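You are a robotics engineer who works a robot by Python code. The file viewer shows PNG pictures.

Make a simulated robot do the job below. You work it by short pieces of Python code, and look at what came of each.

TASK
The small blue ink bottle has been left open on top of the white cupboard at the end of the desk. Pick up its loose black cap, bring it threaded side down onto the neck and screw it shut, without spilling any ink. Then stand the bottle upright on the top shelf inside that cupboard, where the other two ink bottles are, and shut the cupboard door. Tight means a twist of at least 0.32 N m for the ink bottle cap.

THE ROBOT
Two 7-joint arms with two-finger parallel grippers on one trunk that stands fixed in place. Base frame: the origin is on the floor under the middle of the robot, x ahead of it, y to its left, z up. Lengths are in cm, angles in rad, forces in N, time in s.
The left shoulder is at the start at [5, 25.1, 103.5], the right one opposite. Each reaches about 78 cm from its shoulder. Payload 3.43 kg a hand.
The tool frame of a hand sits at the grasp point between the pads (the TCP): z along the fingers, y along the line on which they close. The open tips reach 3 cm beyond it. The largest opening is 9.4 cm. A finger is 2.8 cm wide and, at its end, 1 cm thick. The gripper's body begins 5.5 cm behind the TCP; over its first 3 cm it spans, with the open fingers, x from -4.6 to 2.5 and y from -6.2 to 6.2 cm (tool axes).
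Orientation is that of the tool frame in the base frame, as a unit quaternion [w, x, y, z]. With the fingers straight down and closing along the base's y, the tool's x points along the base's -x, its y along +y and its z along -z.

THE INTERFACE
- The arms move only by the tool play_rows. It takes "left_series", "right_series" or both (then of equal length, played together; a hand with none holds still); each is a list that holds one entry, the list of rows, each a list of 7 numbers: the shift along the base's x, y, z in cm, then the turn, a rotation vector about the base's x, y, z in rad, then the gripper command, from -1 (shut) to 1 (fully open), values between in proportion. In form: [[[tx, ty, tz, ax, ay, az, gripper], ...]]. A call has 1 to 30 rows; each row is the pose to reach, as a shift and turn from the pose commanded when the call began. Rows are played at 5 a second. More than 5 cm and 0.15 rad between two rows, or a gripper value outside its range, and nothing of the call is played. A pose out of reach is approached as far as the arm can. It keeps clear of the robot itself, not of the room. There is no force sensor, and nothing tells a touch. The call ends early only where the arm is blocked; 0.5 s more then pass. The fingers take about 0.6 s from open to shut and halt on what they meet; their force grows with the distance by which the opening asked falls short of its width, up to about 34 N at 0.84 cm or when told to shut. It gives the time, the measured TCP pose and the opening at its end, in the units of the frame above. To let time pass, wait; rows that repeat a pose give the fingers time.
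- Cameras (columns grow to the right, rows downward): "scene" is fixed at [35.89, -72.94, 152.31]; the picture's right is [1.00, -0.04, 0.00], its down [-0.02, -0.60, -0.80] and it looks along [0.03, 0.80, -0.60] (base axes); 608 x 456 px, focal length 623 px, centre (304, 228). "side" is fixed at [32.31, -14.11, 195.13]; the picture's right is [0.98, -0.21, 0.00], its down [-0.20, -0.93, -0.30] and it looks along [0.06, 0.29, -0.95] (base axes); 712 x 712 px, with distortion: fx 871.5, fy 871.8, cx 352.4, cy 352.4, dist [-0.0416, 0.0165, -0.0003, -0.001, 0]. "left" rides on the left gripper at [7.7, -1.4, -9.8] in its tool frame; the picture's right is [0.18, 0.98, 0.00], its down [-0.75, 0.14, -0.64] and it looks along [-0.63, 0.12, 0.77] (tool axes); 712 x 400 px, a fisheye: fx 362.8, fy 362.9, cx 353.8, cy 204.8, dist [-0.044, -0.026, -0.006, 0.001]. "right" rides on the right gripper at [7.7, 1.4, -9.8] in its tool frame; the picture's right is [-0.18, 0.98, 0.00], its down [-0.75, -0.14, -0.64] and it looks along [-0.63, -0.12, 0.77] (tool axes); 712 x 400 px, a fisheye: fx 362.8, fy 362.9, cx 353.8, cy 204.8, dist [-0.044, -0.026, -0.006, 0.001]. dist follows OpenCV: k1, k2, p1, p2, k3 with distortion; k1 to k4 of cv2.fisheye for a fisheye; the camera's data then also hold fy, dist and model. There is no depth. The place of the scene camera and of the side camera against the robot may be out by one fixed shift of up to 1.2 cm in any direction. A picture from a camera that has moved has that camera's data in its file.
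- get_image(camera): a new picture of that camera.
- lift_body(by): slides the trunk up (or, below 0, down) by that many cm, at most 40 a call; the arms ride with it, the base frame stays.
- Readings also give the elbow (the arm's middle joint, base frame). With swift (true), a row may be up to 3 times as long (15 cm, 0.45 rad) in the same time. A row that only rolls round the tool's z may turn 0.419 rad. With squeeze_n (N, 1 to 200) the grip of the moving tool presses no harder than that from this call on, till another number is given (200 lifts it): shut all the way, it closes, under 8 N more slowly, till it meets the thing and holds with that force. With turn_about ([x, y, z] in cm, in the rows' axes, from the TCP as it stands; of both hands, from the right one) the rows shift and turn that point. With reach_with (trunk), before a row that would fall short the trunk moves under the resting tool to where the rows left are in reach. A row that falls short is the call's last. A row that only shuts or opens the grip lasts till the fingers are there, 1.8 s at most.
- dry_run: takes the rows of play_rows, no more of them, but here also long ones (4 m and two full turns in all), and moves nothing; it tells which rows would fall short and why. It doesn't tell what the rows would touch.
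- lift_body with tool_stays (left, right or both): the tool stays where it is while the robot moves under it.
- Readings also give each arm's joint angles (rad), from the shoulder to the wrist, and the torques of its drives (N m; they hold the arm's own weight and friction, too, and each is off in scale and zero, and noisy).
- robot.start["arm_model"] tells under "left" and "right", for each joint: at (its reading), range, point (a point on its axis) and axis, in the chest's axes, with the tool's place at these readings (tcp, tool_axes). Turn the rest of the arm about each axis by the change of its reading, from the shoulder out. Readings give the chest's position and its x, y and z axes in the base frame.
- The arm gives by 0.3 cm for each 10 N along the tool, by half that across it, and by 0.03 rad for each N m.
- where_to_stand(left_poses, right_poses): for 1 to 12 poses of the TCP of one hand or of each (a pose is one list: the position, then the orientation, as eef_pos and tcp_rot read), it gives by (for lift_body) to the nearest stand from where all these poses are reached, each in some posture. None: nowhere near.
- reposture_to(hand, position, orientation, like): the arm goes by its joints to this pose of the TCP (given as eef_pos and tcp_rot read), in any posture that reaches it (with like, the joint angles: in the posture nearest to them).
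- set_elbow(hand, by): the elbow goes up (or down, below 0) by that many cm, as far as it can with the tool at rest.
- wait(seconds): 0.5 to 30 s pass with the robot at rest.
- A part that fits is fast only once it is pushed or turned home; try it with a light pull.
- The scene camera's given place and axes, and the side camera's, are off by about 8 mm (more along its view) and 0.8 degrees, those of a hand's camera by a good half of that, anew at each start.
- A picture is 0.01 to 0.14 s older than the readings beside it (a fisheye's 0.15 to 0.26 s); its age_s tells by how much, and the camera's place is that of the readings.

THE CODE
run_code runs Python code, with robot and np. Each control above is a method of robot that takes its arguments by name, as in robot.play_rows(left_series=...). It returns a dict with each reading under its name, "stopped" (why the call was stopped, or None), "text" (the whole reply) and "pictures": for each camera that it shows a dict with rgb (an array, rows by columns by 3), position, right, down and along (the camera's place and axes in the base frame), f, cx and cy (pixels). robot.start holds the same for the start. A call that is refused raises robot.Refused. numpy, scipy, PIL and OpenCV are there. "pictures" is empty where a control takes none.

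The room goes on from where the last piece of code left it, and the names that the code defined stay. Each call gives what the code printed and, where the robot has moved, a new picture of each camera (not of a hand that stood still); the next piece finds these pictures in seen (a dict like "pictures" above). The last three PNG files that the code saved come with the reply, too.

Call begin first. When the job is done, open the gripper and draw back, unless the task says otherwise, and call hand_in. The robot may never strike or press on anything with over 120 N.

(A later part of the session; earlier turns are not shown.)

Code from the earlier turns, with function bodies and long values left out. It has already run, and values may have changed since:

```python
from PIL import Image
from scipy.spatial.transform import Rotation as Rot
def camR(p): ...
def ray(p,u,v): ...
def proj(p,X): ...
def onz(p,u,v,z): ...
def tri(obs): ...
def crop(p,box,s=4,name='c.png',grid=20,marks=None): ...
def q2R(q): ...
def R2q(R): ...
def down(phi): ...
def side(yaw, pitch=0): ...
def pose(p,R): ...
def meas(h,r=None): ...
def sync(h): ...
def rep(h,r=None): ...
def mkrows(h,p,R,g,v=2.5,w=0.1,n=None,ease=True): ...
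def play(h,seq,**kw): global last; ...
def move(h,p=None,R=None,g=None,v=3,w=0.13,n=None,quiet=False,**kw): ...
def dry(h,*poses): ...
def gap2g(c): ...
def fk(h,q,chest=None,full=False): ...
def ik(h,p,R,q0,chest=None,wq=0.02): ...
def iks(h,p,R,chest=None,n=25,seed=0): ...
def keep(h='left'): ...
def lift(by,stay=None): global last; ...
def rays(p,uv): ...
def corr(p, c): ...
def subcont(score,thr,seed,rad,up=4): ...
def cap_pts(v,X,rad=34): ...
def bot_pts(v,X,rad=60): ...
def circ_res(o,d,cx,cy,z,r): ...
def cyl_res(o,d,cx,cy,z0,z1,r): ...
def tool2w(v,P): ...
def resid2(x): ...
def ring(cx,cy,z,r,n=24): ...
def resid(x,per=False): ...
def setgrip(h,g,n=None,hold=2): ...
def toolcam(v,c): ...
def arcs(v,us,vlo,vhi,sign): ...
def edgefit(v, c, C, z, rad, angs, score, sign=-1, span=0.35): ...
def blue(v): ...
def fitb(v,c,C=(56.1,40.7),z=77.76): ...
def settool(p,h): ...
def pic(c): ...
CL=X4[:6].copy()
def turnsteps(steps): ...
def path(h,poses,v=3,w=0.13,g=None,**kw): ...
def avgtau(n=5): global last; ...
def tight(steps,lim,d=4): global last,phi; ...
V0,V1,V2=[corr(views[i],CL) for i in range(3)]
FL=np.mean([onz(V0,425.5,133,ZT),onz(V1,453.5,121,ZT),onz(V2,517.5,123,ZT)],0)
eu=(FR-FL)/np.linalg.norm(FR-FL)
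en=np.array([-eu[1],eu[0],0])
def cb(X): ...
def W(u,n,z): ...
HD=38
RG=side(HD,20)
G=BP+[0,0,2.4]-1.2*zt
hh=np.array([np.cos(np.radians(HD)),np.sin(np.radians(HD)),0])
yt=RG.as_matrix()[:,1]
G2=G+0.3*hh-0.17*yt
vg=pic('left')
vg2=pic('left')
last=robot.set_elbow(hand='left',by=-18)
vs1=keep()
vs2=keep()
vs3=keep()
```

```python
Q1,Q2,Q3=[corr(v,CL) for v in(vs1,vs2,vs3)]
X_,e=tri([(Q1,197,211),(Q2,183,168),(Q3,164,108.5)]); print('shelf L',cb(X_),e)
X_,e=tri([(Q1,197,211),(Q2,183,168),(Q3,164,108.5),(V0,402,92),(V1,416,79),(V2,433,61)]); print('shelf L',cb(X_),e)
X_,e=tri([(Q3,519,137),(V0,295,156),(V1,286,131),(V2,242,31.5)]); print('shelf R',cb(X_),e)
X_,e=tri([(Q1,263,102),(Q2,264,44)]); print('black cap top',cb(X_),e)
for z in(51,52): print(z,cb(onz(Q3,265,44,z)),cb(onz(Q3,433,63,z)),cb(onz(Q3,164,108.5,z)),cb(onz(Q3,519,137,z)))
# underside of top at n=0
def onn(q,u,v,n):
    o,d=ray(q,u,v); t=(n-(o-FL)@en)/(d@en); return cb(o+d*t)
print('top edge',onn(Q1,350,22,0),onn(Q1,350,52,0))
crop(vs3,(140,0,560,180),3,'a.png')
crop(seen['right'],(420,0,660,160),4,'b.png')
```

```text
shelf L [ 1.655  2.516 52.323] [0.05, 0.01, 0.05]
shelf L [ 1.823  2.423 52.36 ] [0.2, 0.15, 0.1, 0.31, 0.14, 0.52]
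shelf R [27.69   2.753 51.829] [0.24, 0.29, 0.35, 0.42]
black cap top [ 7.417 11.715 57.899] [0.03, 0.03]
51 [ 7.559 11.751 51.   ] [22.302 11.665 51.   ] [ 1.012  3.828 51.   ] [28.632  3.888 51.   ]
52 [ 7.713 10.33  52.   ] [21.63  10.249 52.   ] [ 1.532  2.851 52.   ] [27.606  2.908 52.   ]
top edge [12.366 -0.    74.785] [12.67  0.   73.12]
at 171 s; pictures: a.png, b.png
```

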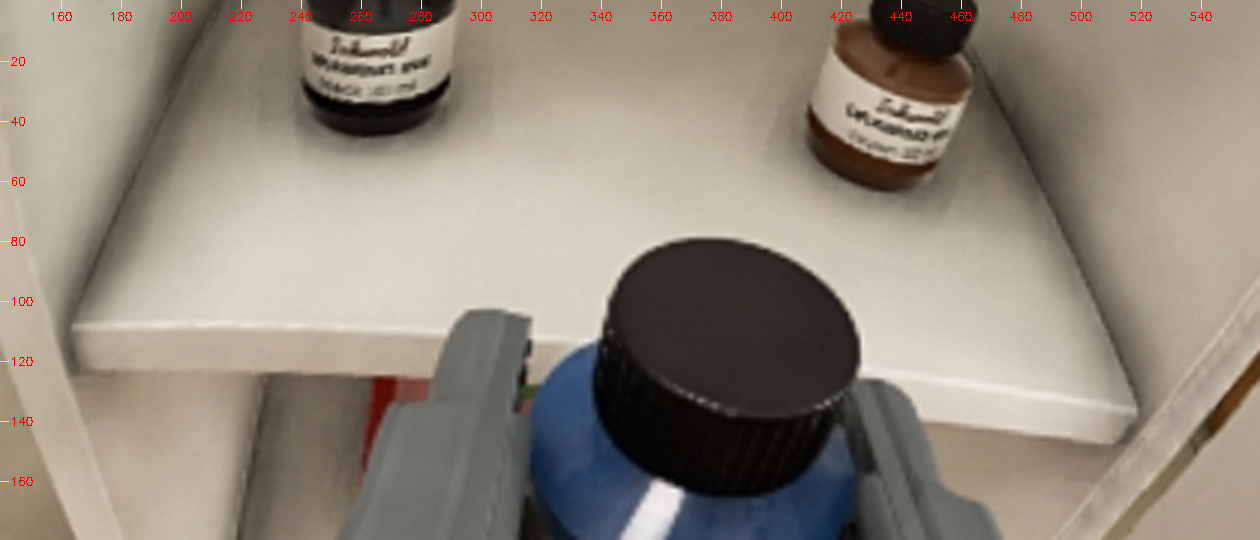

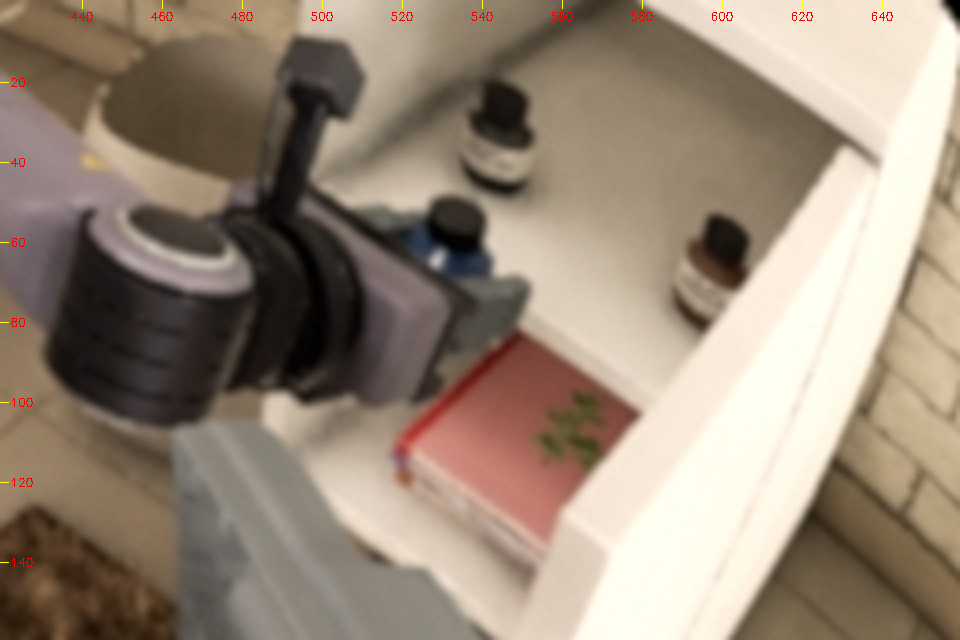

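```python
SP=W(14.6,8.0,0)-1.13*hh
def at(z,back=0): p=SP-back*en; p[2]=z; return p
dry('left',(at(56.4,12),RG),(at(56.4),RG),(at(55),RG))
move('left',at(56.4,12),v=1.5,quiet=True)
move('left',at(56.4,4),v=1.5); print(cb(last['left_elbow']))
crop(pic('right'),(450,0,690,160),4,'a.png')
crop(pic('scene'),(280,200,440,340),5,'b.png')
```

```text
every row is in reach
left t 174.3 pos [55.56 33.54 56.53] err [-0.158 -0.054  0.13 ] rerr [0.001 0.003 0.002] gap 4.29 
   q [0.709, 0.7, -1.077, 1.689, -0.288, -1.494, -1.543] tau [13.47, 3.35, 3.87, 3.18, -0.95, -0.03, 0.12] elb [21.43, 42.64, 65.68] chest 83.34  
[-16.239 -14.874  65.68 ]
at 174 s; pictures: scene, left, side, a.png, b.png
```

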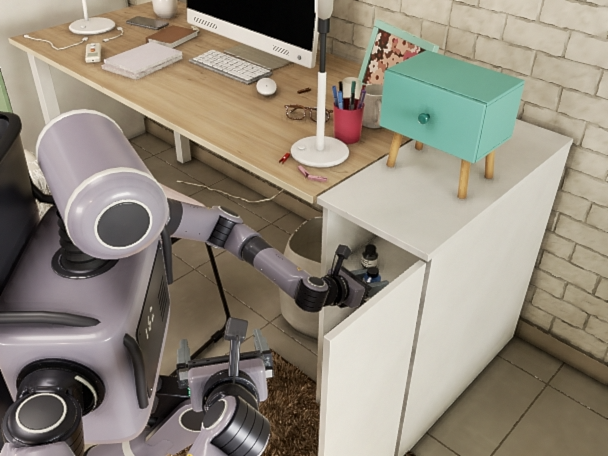

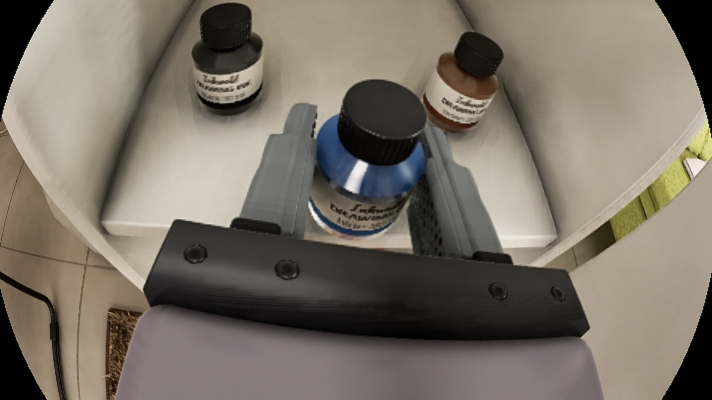

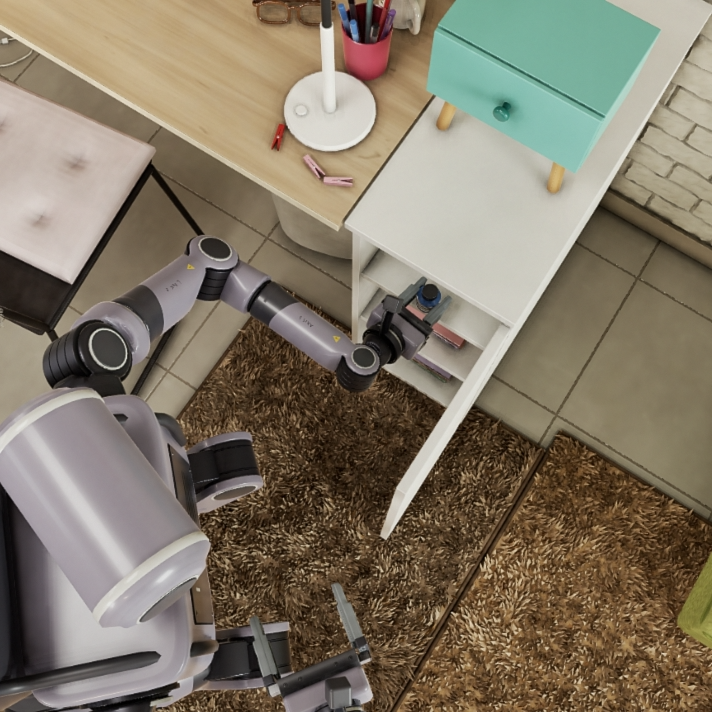

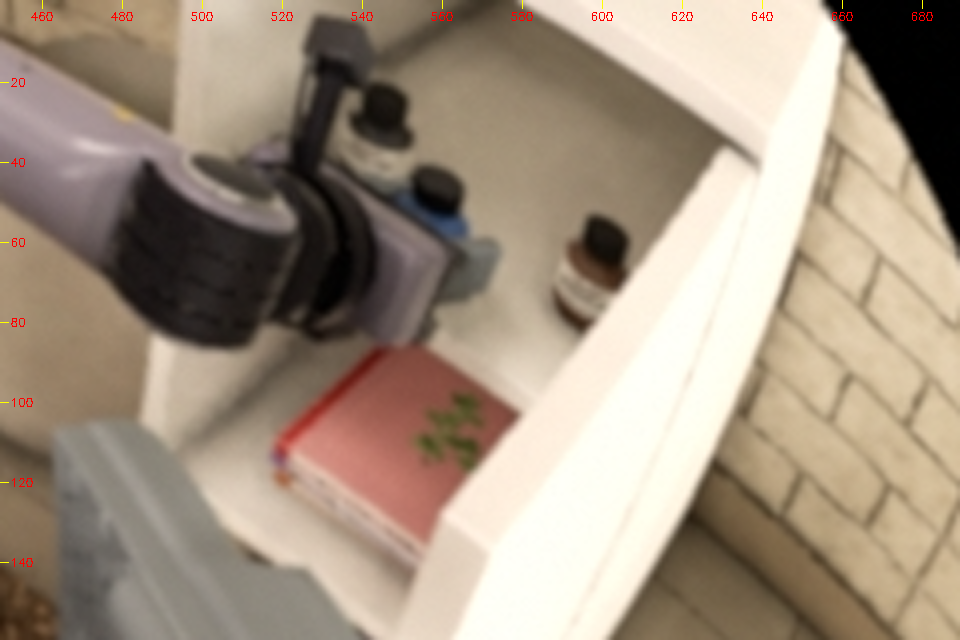

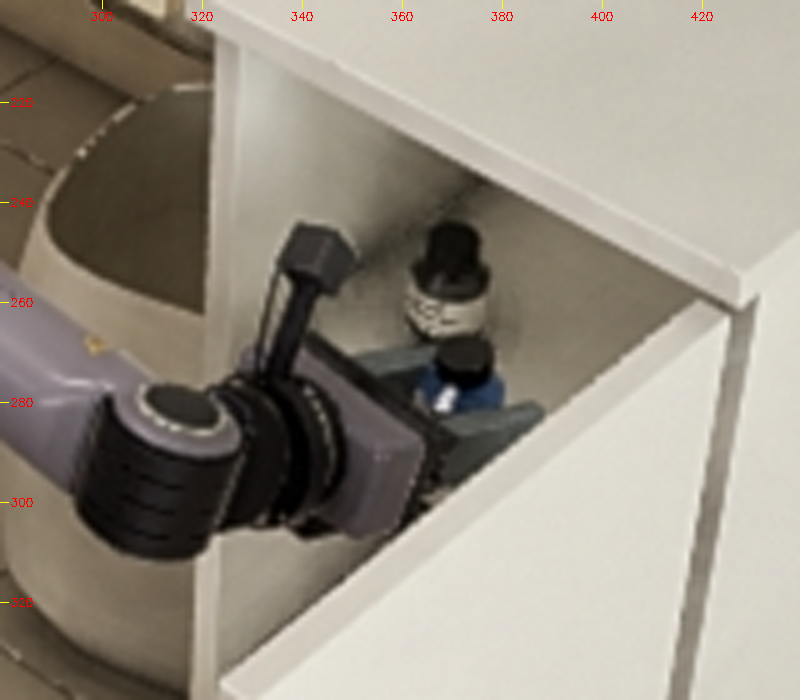

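```python
move('left',at(56.3),v=1.2); print(cb(last['left_elbow']))
t0=None
for z in (55.9,55.65,55.45,55.3,55.15,55.0,54.85,54.7,54.55,54.4):
    move('left',at(z),v=0.5,quiet=True)
    p,R=meas('left'); tau=last['left_joint torques']; print(z,p,tau,last['chest position'][2])
    if t0 is None: t0=np.array(tau)
    if t0[0]-tau[0]>1.5 and tau[4]-t0[4]>0.35: break
    if t0[0]-tau[0]>2.6: break
v=pic('left');Image.fromarray(np.hstack([crop(vg,(270,50,470,250),3,None,0),crop(v,(270,50,470,250),3,None,0)])).save('a.png')
```

```text
left t 175.8 pos [58.51 36.41 56.48] err [-0.028 -0.022  0.18 ] rerr [0.001 0.003 0.002] gap 4.29 
   q [0.745, 0.703, -1.058, 1.56, -0.258, -1.368, -1.552] tau [14.81, 4.03, 4.12, 3.1, -0.86, -0.04, 0.09] elb [21.88, 43.01, 66.48] chest 83.34  
[-16.181 -14.295  66.48 ]
55.9 [58.58 36.56 56.13] [13.95, 3.07, 3.86, 2.93, -0.94, -0.01, 0.11] 83.34
55.65 [58.54 36.46 55.88] [14.12, 3.23, 3.88, 3.14, -0.91, -0.06, 0.09] 83.34
55.45 [58.49 36.36 55.59] [14.14, 3.25, 3.91, 2.97, -0.94, -0.06, 0.09] 83.34
55.3 [58.39 36.47 55.52] [14.24, 3.14, 4.01, 3.27, -0.97, -0.19, 0.1] 83.34
55.15 [58.55 36.36 55.47] [13.9, 3.34, 3.75, 3.12, -0.96, -0.05, 0.1] 83.34
55.0 [58.54 36.41 55.26] [14.12, 3.06, 3.89, 2.92, -0.95, -0.07, 0.09] 83.34
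54.85 [58.58 36.38 55.16] [14.03, 3.19, 3.73, 3.07, -0.96, -0.05, 0.11] 83.34
54.7 [58.53 36.48 55.  ] [14.06, 3.18, 3.83, 3.06, -0.96, -0.07, 0.1] 83.34
54.55 [58.48 36.37 54.88] [12.81, 3.87, 3.42, 3.12, -0.56, -0.24, 0.09] 83.34
54.4 [58.48 36.37 54.88] [11.39, 2.82, 2.97, 2.17, -0.38, -0.01, 0.16] 83.34
at 181 s; pictures: scene, left, side, a.png
```

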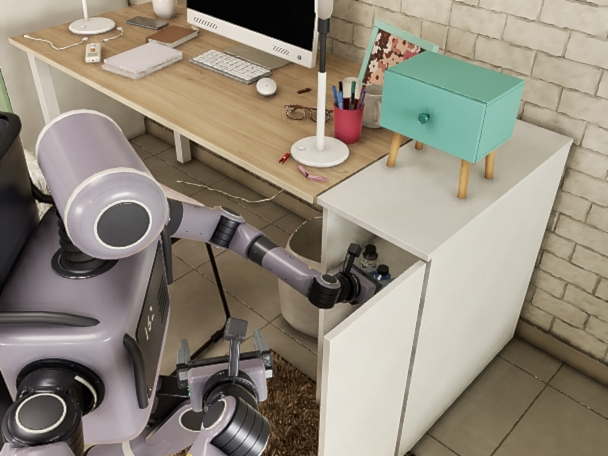

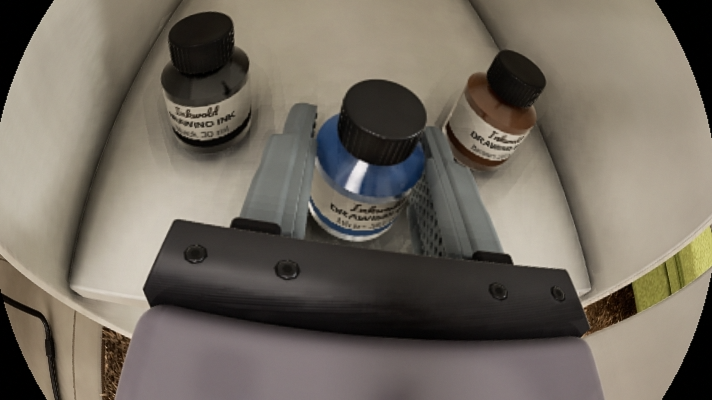

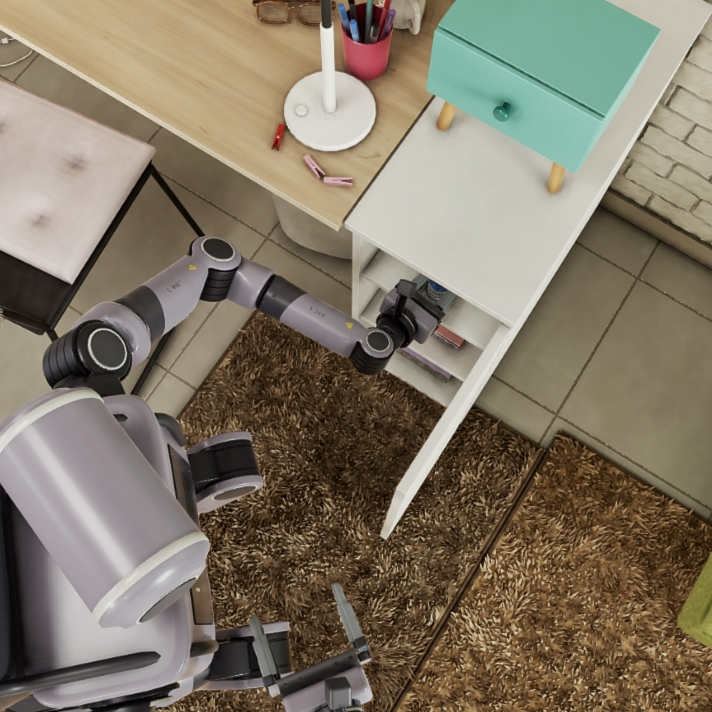

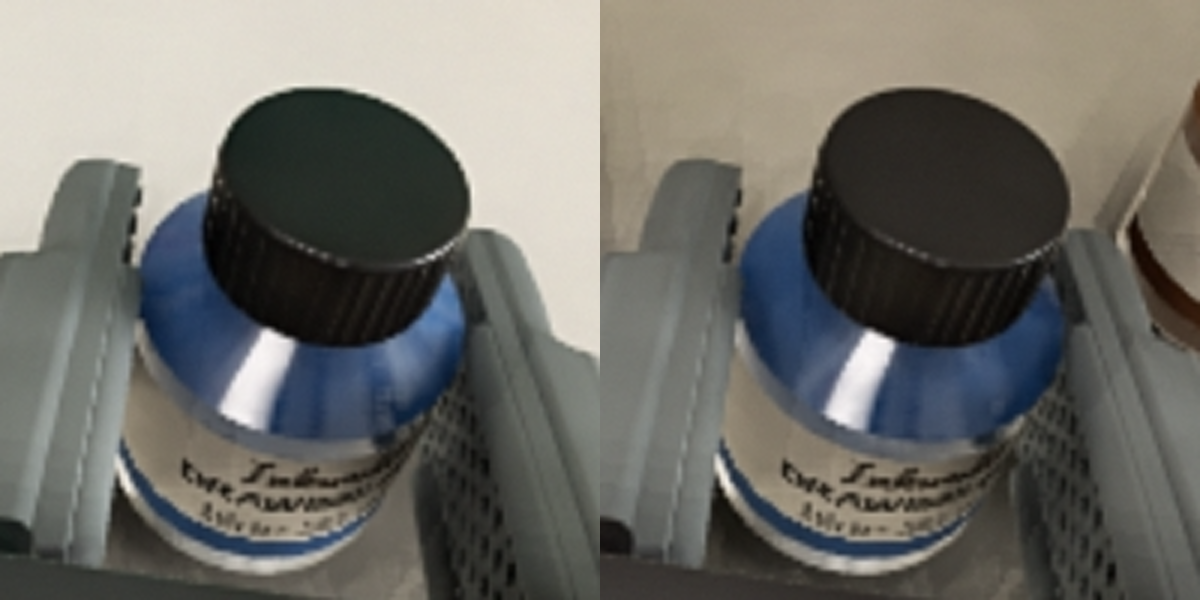

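```python
move('left',at(54.65),v=0.5,quiet=True)
setgrip('left',gap2g(5.9),None,3)
v=pic('left')
move('left',at(54.9)-5*hh+[0,0,0.5],v=1.0)
v2=pic('left')
move('left',at(57)-12.5*hh,v=2)
Image.fromarray(np.vstack([v['rgb'],v2['rgb']])).save('a.png')
```

```text
left t 182.2 pos [58.48 36.37 54.88] err [-0.058 -0.062  0.23 ] rerr [ 0.003 -0.001  0.   ] gap 5.87 
   q [0.728, 0.686, -1.068, 1.52, -0.284, -1.344, -1.522] tau [14.04, 3.35, 3.63, 3.02, -0.76, -0.12, 0.04] elb [21.93, 42.78, 66.3] chest 83.34  
left t 184.1 pos [54.54 33.32 55.66] err [-0.058 -0.033  0.26 ] rerr [ 0.004 -0.002  0.003] gap 5.87 
   q [0.674, 0.702, -1.082, 1.707, -0.316, -1.504, -1.522] tau [12.42, 3.54, 3.79, 3.34, -0.78, -0.11, 0.06] elb [20.31, 43.14, 64.96] chest 83.34  
left t 185.8 pos [48.58 28.58 57.13] err [-0.108 -0.156  0.13 ] rerr [ 0.003 -0.001  0.   ] gap 5.87 
   q [0.614, 0.675, -1.122, 1.944, -0.389, -1.752, -1.546] tau [10.74, 2.35, 3.09, 3.59, -0.84, -0.17, 0.04] elb [20.0, 42.31, 63.84] chest 83.34
at 186 s; pictures: scene, left, side, a.png
```

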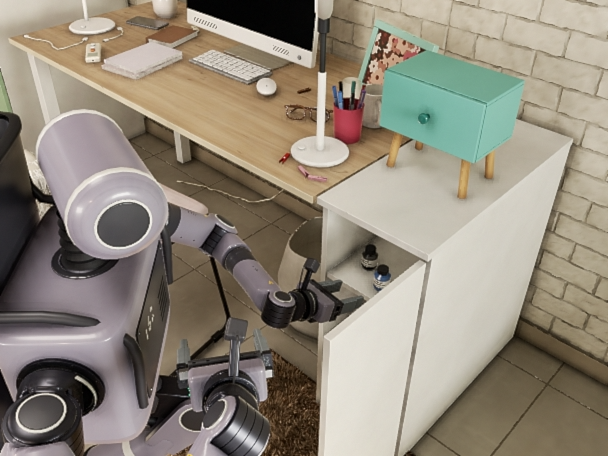

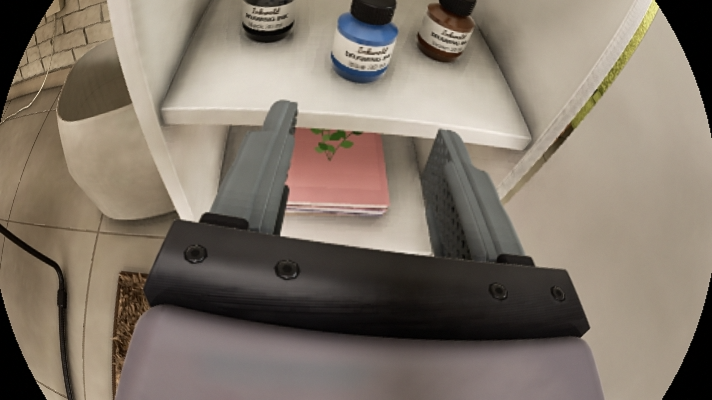

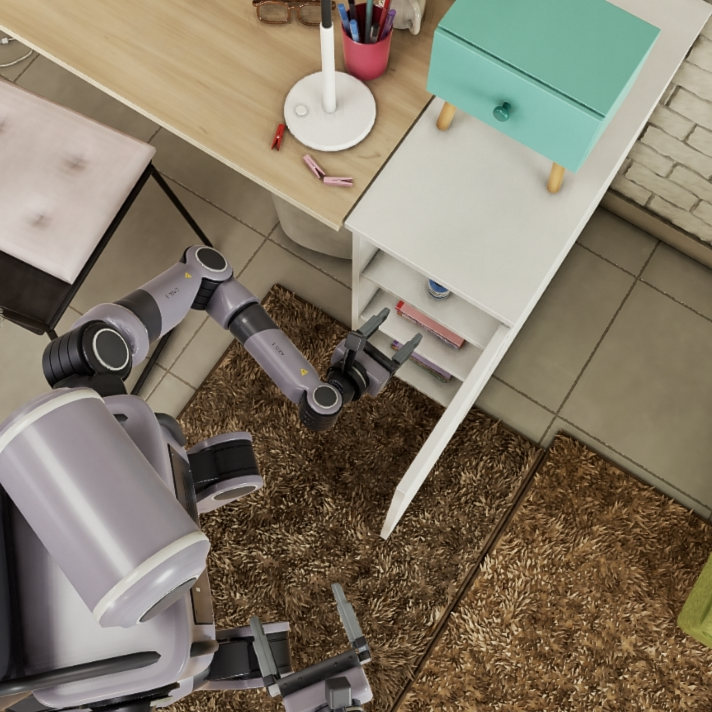

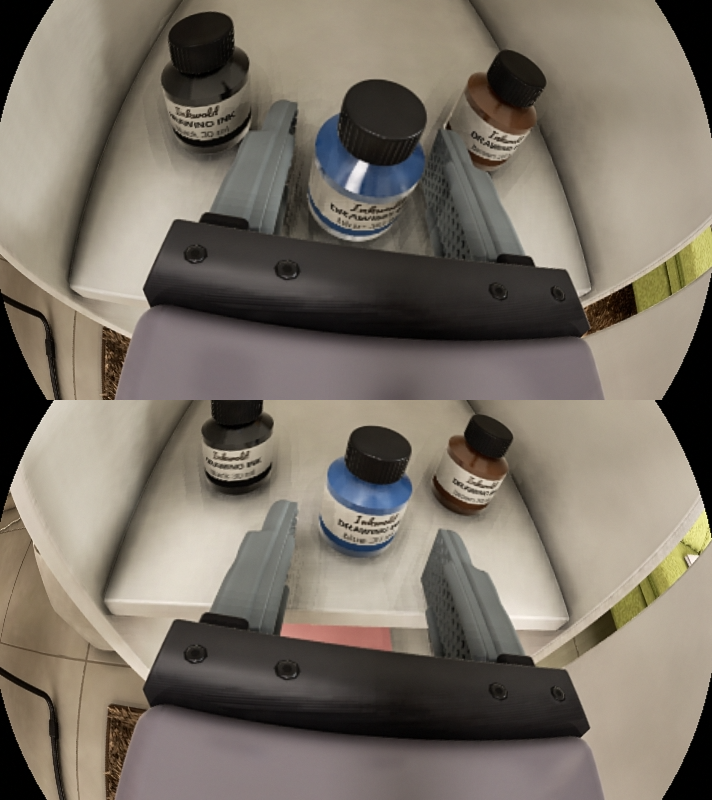

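```python
lift(14)
move('left',W(13.3,-6.5,84),v=2.5)
last=robot.set_elbow(hand='left',by=18); rep('left'); print(cb(last['left_elbow']))
seq=[(W(13.5,-7,88),side(HD,55)),(W(13.5,-8,90),down(HD)),(W(16,-12,88),down(130)),(W(22,-18,86),down(225))]
dry('left',*seq)
```

```text
left t 188.0 pos [48.56 28.48 71.12] err [-0.128 -0.256  0.06 ] rerr [0.003 0.001 0.001] gap 5.87 
   q [0.628, 0.682, -1.14, 1.946, -0.377, -1.756, -1.534] tau [11.81, 3.05, 3.57, 3.65, -0.73, -0.18, -0.01] elb [19.74, 42.42, 78.3] chest 97.4  
right t 188.0 pos [ 26.92 -13.85 100.08] err [-0.08  0.15  0.13] rerr [ 0.    -0.002 -0.003] gap 9.39 
   q [1.431, 1.326, -1.038, 2.307, -0.461, 0.977, -0.874] tau [7.23, 0.54, 3.07, -1.07, 0.66, -0.64, 0.03] elb [13.86, -53.71, 97.01] chest 97.4  
left t 190.0 pos [48.09 27.56 84.06] err [-0.196 -0.198  0.06 ] rerr [0.001 0.002 0.002] gap 5.87 
   q [0.836, 0.661, -1.004, 2.161, -0.215, -2.002, -1.803] tau [12.62, 1.67, 3.19, 2.31, -0.78, 0.15, 0.07] elb [23.85, 42.25, 81.89] chest 97.41  
left t 190.7 pos [48.11 27.56 84.01] err [-0.176 -0.198  0.01 ] rerr [0.003 0.001 0.001] gap 5.87 
   q [0.904, 0.693, -1.086, 2.159, -0.155, -2.012, -1.731] tau [12.3, 2.14, 3.83, 2.49, -0.63, 0.05, 0.04] elb [24.61, 42.87, 83.47] chest 97.45  
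[-14.146 -12.469  83.47 ]
left hand would fall short: row 1, 2, 3, 4 (row 1: the arm would meet the robot's body; short by 0.9 cm and 0.14 rad; another posture of the arm reaches the last pose; with reach_with the robot looks for a place from which the rows are in reach)
at 191 s; pictures: scene, right, left, side
```

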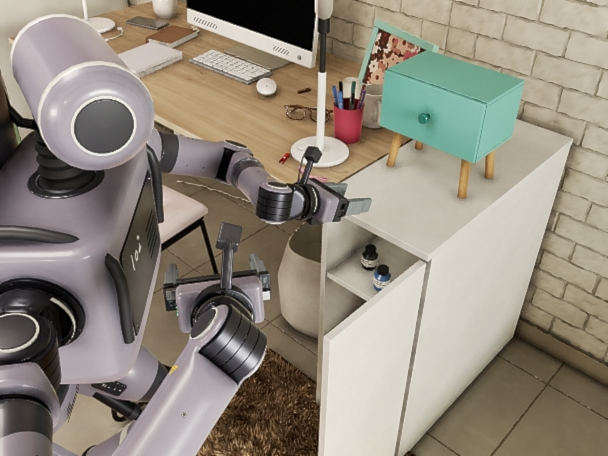

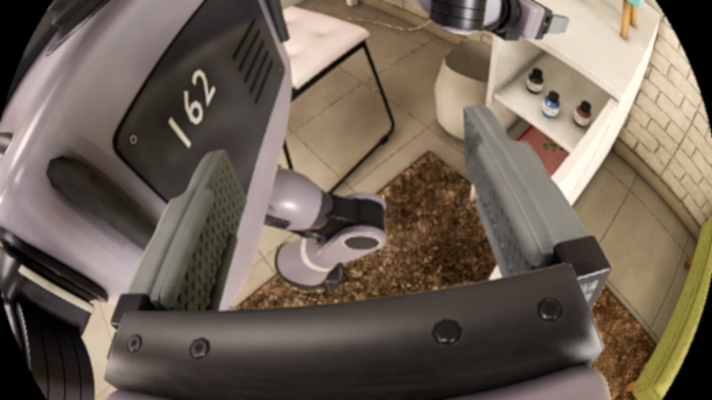

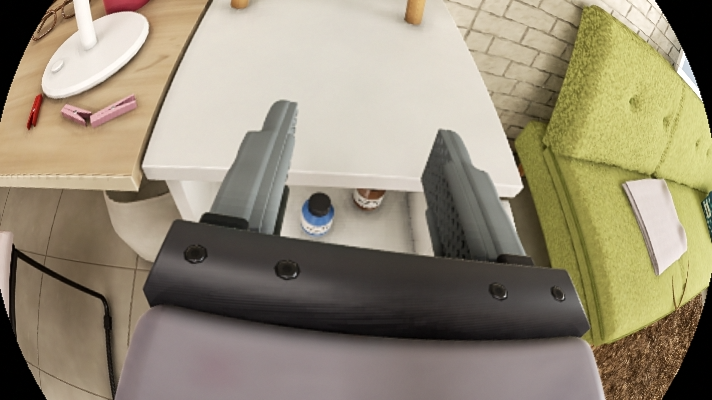

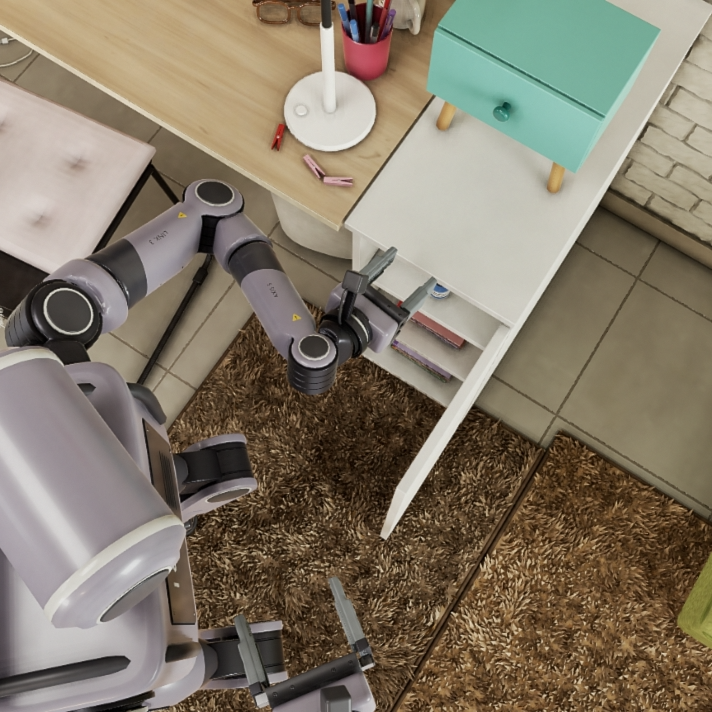

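```python
move('left',W(14,1,85),side(32,20),v=2.5)
last=robot.set_elbow(hand='left',by=18); rep('left'); print(cb(last['left_elbow']))
seq=[(W(13.5,-4,88),side(HD,55)),(W(13.5,-7,90),down(HD)),(W(16,-12,88),down(130)),(W(22,-18,86),down(225))]
dry('left',*seq)
```

```text
left t 192.1 pos [53.96 32.6  85.17] err [-0.109  0.015  0.17 ] rerr [0.004 0.001 0.004] gap 5.87 
   q [0.927, 0.838, -0.991, 2.028, -0.01, -1.667, -1.794] tau [12.72, 2.72, 4.09, 1.99, -0.86, 0.21, 0.09] elb [22.72, 46.17, 85.48] chest 97.45  
left t 194.2 pos [53.99 32.57 85.16] err [-0.079 -0.015  0.16 ] rerr [0.004 0.001 0.004] gap 5.87 
   q [1.939, 0.81, -2.225, 2.026, 0.431, -1.515, -1.117] tau [13.52, -1.14, 4.1, -0.68, -0.63, -0.46, 0.0] elb [25.69, 45.6, 104.07] chest 97.42  
[-15.304  -9.772 104.07 ]
left hand would fall short: row 4 (row 4: joint 7 at its end (1 is at the shoulder); short by 2.3 cm and 1.274 rad; another posture of the arm reaches the last pose; with reach_with the robot looks for a place from which the rows are in reach)
at 194 s; pictures: scene, left, side
```

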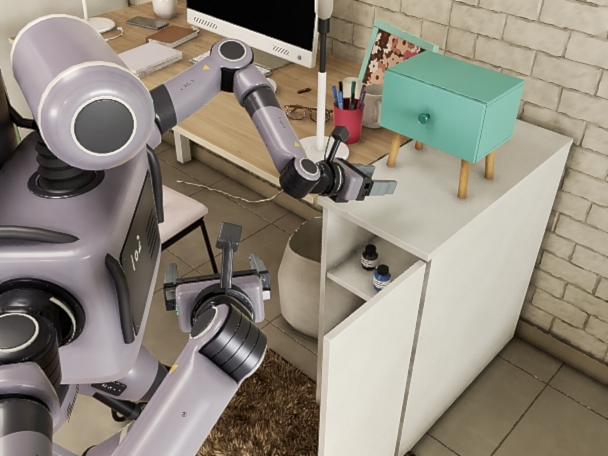

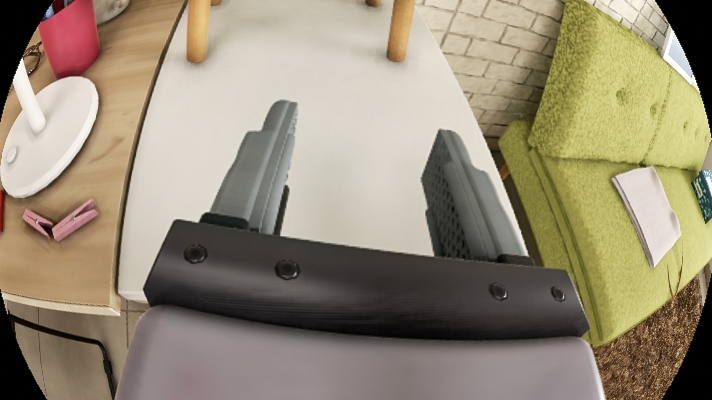

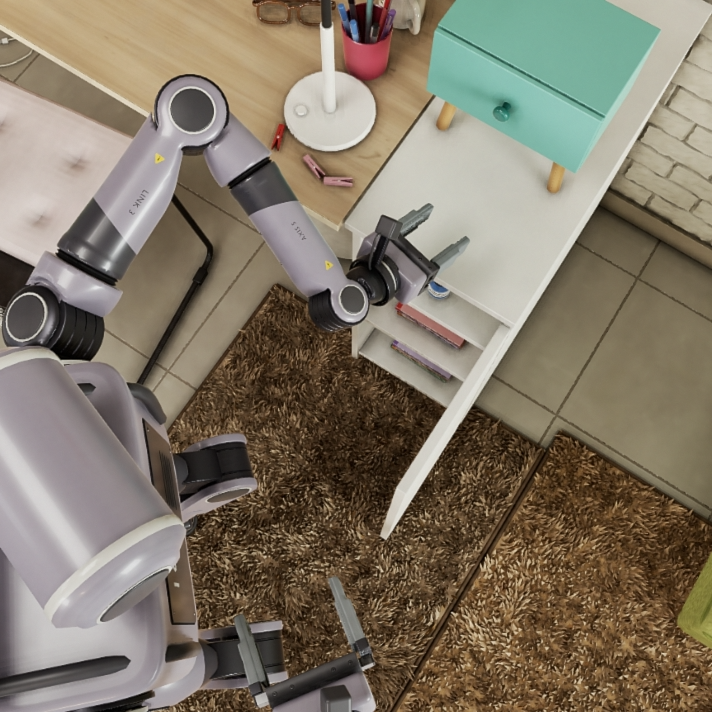

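```python
H=W(29.3,0.05,0)
def dpt(th,r,off,z):
    a=np.radians(th); p=H+r*(-np.cos(a)*eu-np.sin(a)*en)+off*(np.sin(a)*eu-np.cos(a)*en); p[2]=z; return p
RD=Rot.from_rotvec(np.radians(15)*eu)*down(225.2)
print(RD.as_matrix()[:,2]@en)
tipo=RD.apply([0,0,2.5])   # fingertip centre from the TCP
ok=path('left',seq[:3]+[(W(22,-17,86),down(200))],v=3,w=0.14,g=-1)
st=dpt(90,22,5.0,69.5)-tipo; print(st)
if ok:
    dry('left',(st+[0,0,11],RD),(st,RD),*[(dpt(th,22,1.8,69.5)-tipo,RD) for th in(90,70,50,30,10,0)])
    move('left',st+[0,0,11],RD)
```

```text
0.25881904510252085
left t 204.9 pos [46.94 14.1  86.17] err [-0.115 -0.078  0.17 ] rerr [0.002 0.002 0.003] gap 0.0 
   q [2.037, 0.468, -1.967, 1.576, 1.99, -1.414, 1.342] tau [16.07, 0.09, 3.88, -1.89, 0.09, -0.08, 0.11] elb [29.8, 36.9, 109.08] chest 97.39  
[51.835  1.538 71.915]
every row is in reach
left t 206.7 pos [51.7   1.41 83.14] err [-0.135 -0.128  0.225] rerr [ 0.005 -0.001 -0.006] gap 0.0 
   q [1.965, -0.066, -2.059, 1.157, 1.899, -1.382, 1.887] tau [17.28, 2.63, 3.2, -2.1, -0.23, -0.03, 0.12] elb [32.7, 21.48, 107.98] chest 97.55
at 207 s; pictures: scene, left, side
```

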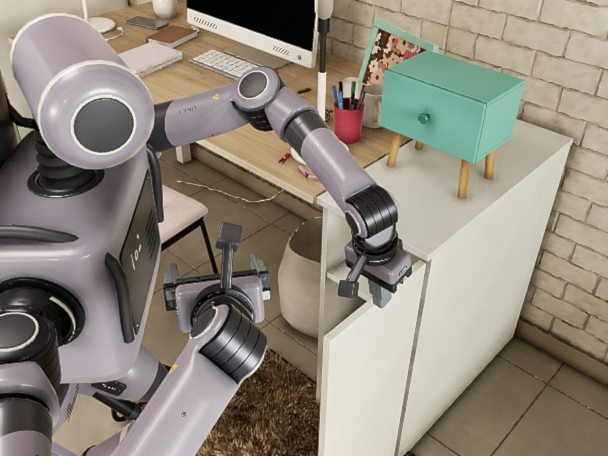

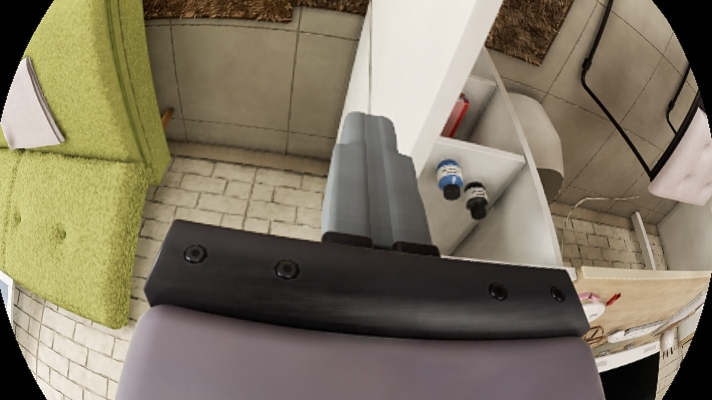

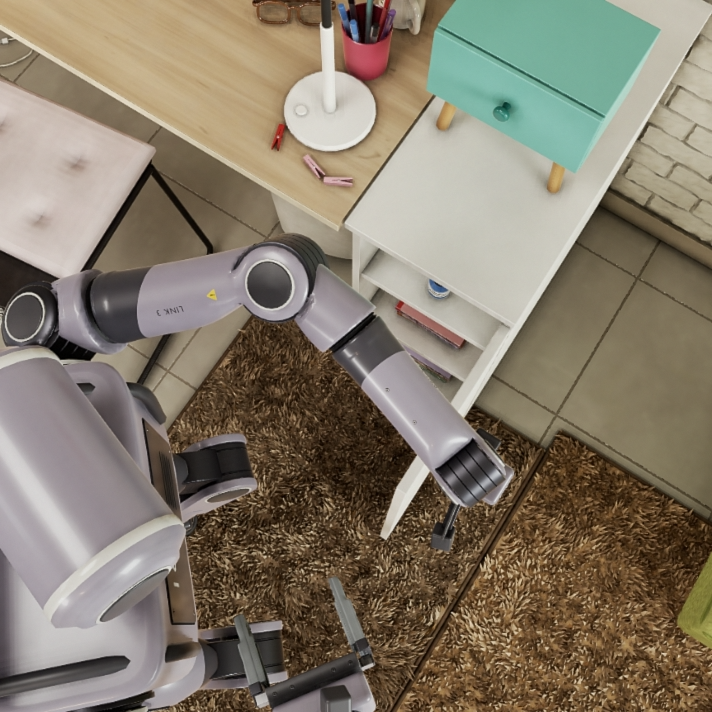

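```python
move('left',st,RD,v=2)
move('left',dpt(90,22,1.8,69.5)-tipo,v=0.8)
def sweep(a,b,step,off=1.6,r=22):
    n=int(np.ceil(abs(a-b)/step)); ths=np.linspace(a,b,n+1)[1:]
    ok=play('left',[(dpt(t,r,off,69.5)-tipo,RD,-1) for t in ths]); rep('left'); return ok
sweep(90,80,1.5) and sweep(80,45,2)
```

```text
left t 208.8 pos [51.69  1.4  72.22] err [-0.145 -0.138  0.305] rerr [0.003 0.002 0.001] gap 0.0 
   q [1.777, -0.115, -2.18, 1.134, 1.798, -1.206, 1.967] tau [17.37, 2.07, 2.91, -1.63, -0.22, -0.08, 0.14] elb [34.17, 19.94, 102.29] chest 97.53  
left t 210.3 pos [49.42  3.75 72.09] err [-0.145 -0.043  0.175] rerr [ 0.002 -0.     0.   ] gap 0.0 
   q [1.827, -0.024, -2.194, 1.333, 1.756, -1.168, 2.065] tau [16.8, 1.69, 3.16, -1.85, -0.14, -0.15, 0.04] elb [34.17, 22.77, 103.81] chest 97.53  
left t 212.1 pos [46.66  6.55 72.04] err [-0.076 -0.134  0.125] rerr [ 0.003 -0.002  0.002] gap 0.0 
   q [1.899, 0.068, -2.231, 1.552, 1.721, -1.115, 2.169] tau [16.21, 1.67, 3.28, -1.6, -0.14, -0.24, 0.06] elb [33.67, 25.71, 105.86] chest 97.49  
left t 216.2 pos [41.7  18.84 72.18] err [-0.101 -0.158  0.265] rerr [0.004 0.    0.002] gap 0.0 
   q [1.897, 0.548, -2.197, 1.988, 1.422, -1.203, 2.222] tau [13.43, -0.15, 3.54, -0.56, -0.16, -0.18, 0.12] elb [30.34, 39.33, 104.51] chest 97.2
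at 216 s; pictures: scene, left, side
```

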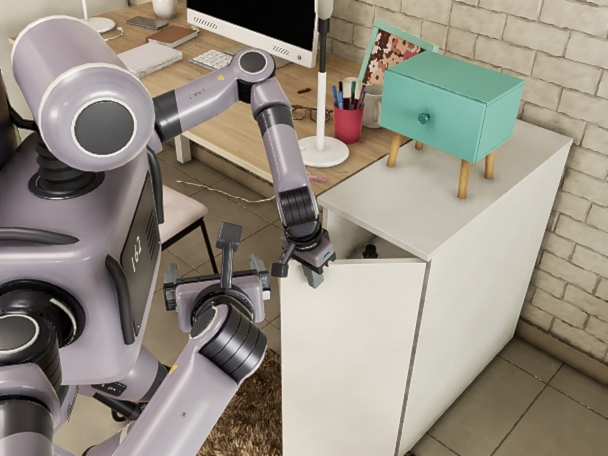

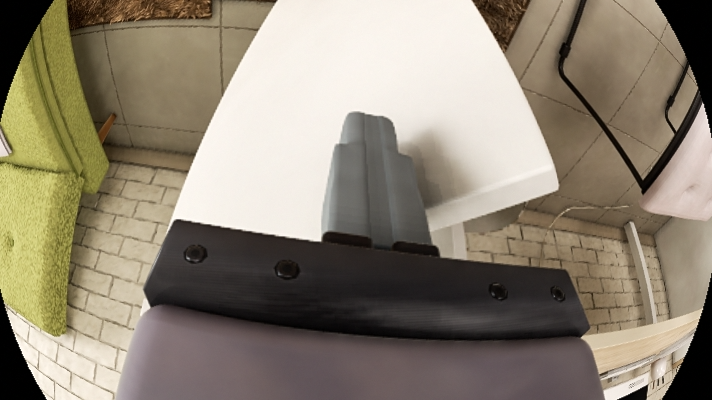

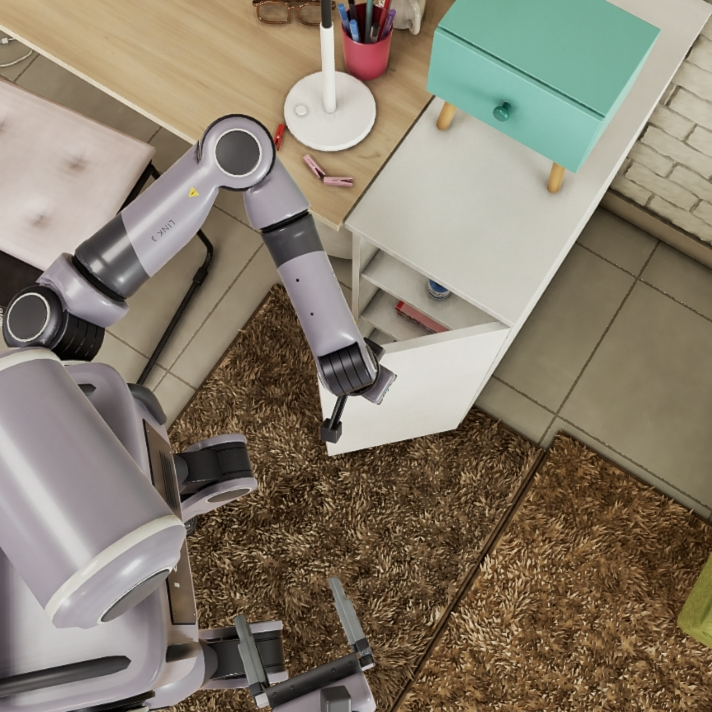

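```python
sweep(45,12,2) and sweep(12,4,1)
def jac(h,q):
    J=np.zeros((3,7)); p0,_=fk(h,q)
    for i in range(7):
        d=np.array(q,float); d[i]+=1e-4; J[:,i]=(fk(h,d)[0]-p0)/1e-4/100
    return J
t0=np.array(last['left_joint torques'])
def force():
    J=jac('left',last['left_joint angles']); dt=np.array(last['left_joint torques'])-t0
    return np.linalg.lstsq(J.T,dt,rcond=None)[0]
for nn in np.arange(-2.9,-0.5,0.25):
    p=W(7.3,nn,69.5)-tipo
    move('left',p,v=0.5,quiet=True); F=force()
    print(round(nn,2),cb(meas('left')[0]+tipo),'F',round(F@en,1),F,last['left_joint torques'])
    if F@en>7: break
```

```text
left t 220.0 pos [44.35 31.18 72.04] err [-0.09  -0.067  0.125] rerr [0.004 0.    0.002] gap 0.0 
   q [1.843, 0.932, -2.157, 1.93, 1.323, -1.232, 1.838] tau [12.64, -0.52, 4.02, -0.11, -0.17, -0.08, 0.02] elb [23.72, 47.93, 101.67] chest 97.47  
left t 221.8 pos [46.05 33.61 71.99] err [-0.051 -0.228  0.075] rerr [0.004 0.    0.002] gap 0.0 
   q [1.833, 0.96, -2.15, 1.847, 1.34, -1.211, 1.726] tau [12.76, -0.52, 4.11, -0.15, -0.19, -0.08, 0.07] elb [22.97, 48.34, 101.3] chest 97.47  
-2.9 [ 7.399 -3.101 69.595] F 0.1 [-0.343  0.473  1.55 ] [13.5, -0.47, 4.12, -0.26, -0.21, -0.11, 0.03]
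-2.65 [ 7.273 -2.803 69.675] F 0.3 [ 1.467 -1.069 -1.239] [12.61, -1.26, 4.27, -0.29, -0.15, -0.1, 0.05]
-2.4 [ 7.309 -2.542 69.585] F 0.1 [ 0.497 -0.415 -0.59 ] [12.67, -0.8, 4.08, -0.17, -0.16, -0.06, 0.04]
-2.15 [ 7.225 -2.358 69.665] F 0.3 [ 0.854 -0.405 -0.673] [12.71, -0.84, 4.14, -0.24, -0.24, -0.05, 0.15]
-1.9 [ 7.253 -2.216 69.715] F 0.6 [ 0.838 -0.022 -0.246] [12.87, -0.67, 4.22, -0.4, -0.18, -0.05, 0.02]
-1.65 [ 7.361 -1.842 69.515] F 0.4 [ 1.763 -1.245 -1.324] [12.7, -1.43, 4.24, -0.31, -0.12, -0.05, 0.02]
-1.4 [ 7.206 -1.516 69.595] F 0.6 [ 1.977 -1.111 -1.224] [12.82, -1.44, 4.25, -0.41, -0.13, -0.04, 0.04]
-1.15 [ 7.376 -1.418 69.795] F 0.8 [ 2.196 -1.073 -1.323] [12.85, -1.52, 4.22, -0.49, -0.14, -0.08, 0.07]
-0.9 [ 7.363 -1.135 69.665] F 3.7 [ 4.422  0.888 -1.401] [13.42, -1.04, 4.22, -1.49, -0.64, 0.02, 0.03]
-0.65 [ 7.363 -1.121 69.665] F 6.8 [ 6.882  2.76  -1.164] [14.17, -0.71, 4.4, -2.57, -1.2, 0.04, 0.01]
at 227 s; pictures: scene, left, side
```

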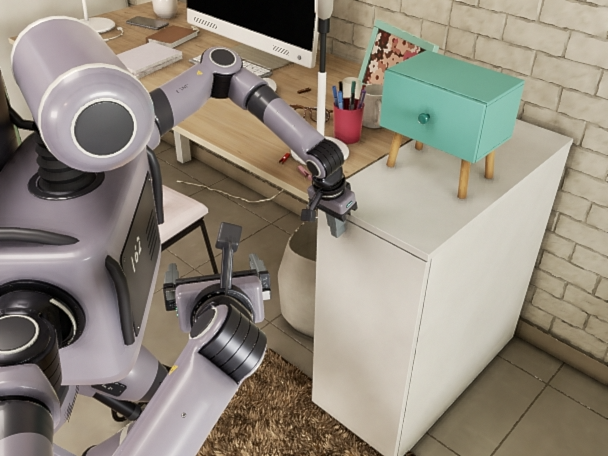

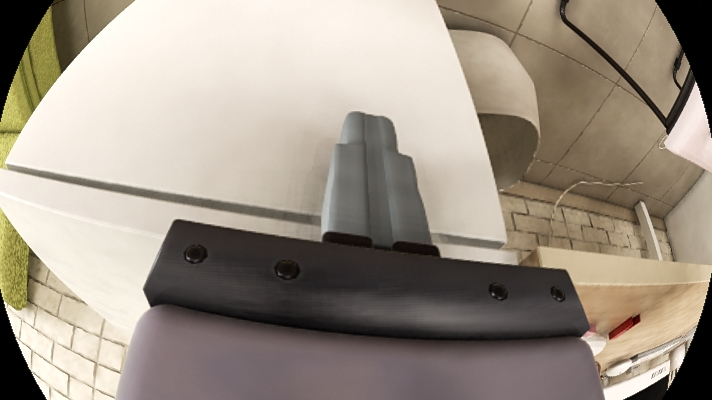

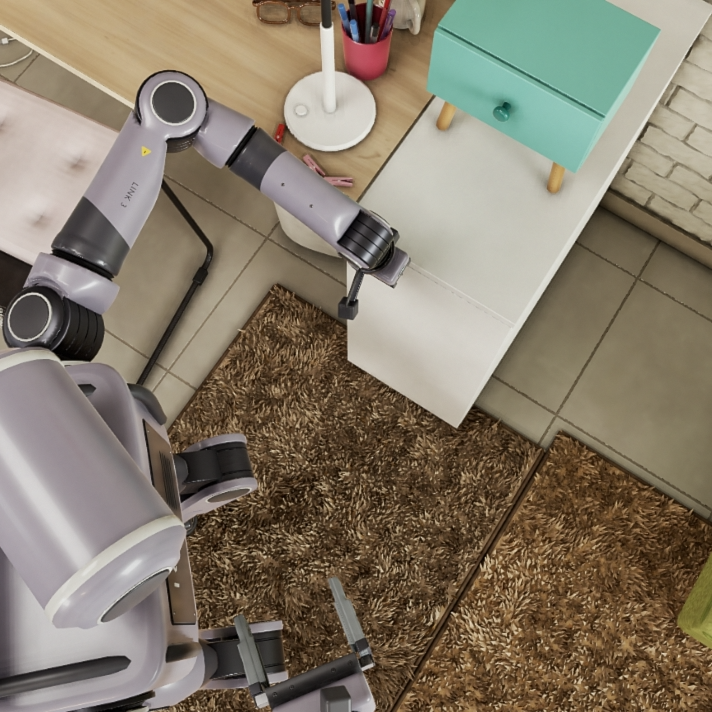

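```python
move('left',W(7.3,-4,69.5)-tipo,v=0.8)
va=pic('left')
move('left',W(8,-11,88),down(225.2),v=2.5)
setgrip('left',1,200,2)
last=robot.wait(seconds=4)
vb=pic('left')
Image.fromarray(np.vstack([va['rgb'],vb['rgb']])).save('a.png')
crop(pic('side'),(330,190,540,440),4,'b.png')
crop(pic('scene'),(290,170,470,456),3,'c.png')
```

```text
left t 228.9 pos [45.24 33.09 72.09] err [-0.096 -0.212  0.175] rerr [0.004 0.    0.002] gap 0.0 
   q [1.862, 0.96, -2.173, 1.887, 1.342, -1.216, 1.759] tau [12.94, -0.92, 4.14, -0.4, -0.13, -0.11, -0.01] elb [23.18, 48.39, 101.15] chest 97.11  
left t 231.5 pos [41.36 28.26 88.25] err [ 0.006 -0.042  0.25 ] rerr [-0.001  0.002 -0.   ] gap 0.0 
   q [2.133, 0.972, -1.944, 1.88, 1.895, -1.576, 1.641] tau [12.47, -2.49, 4.08, -1.4, 0.05, -0.07, 0.02] elb [21.09, 48.81, 106.49] chest 97.24  
left t 232.9 pos [41.37 28.26 88.22] err [ 0.016 -0.042  0.22 ] rerr [-0.001  0.002 -0.   ] gap 9.41 
   q [2.133, 0.972, -1.944, 1.88, 1.894, -1.576, 1.641] tau [12.63, -2.25, 4.16, -1.24, 0.03, -0.06, 0.08] elb [21.09, 48.81, 106.49] chest 97.24
at 237 s; pictures: scene, left, side, a.png, b.png, c.png
```

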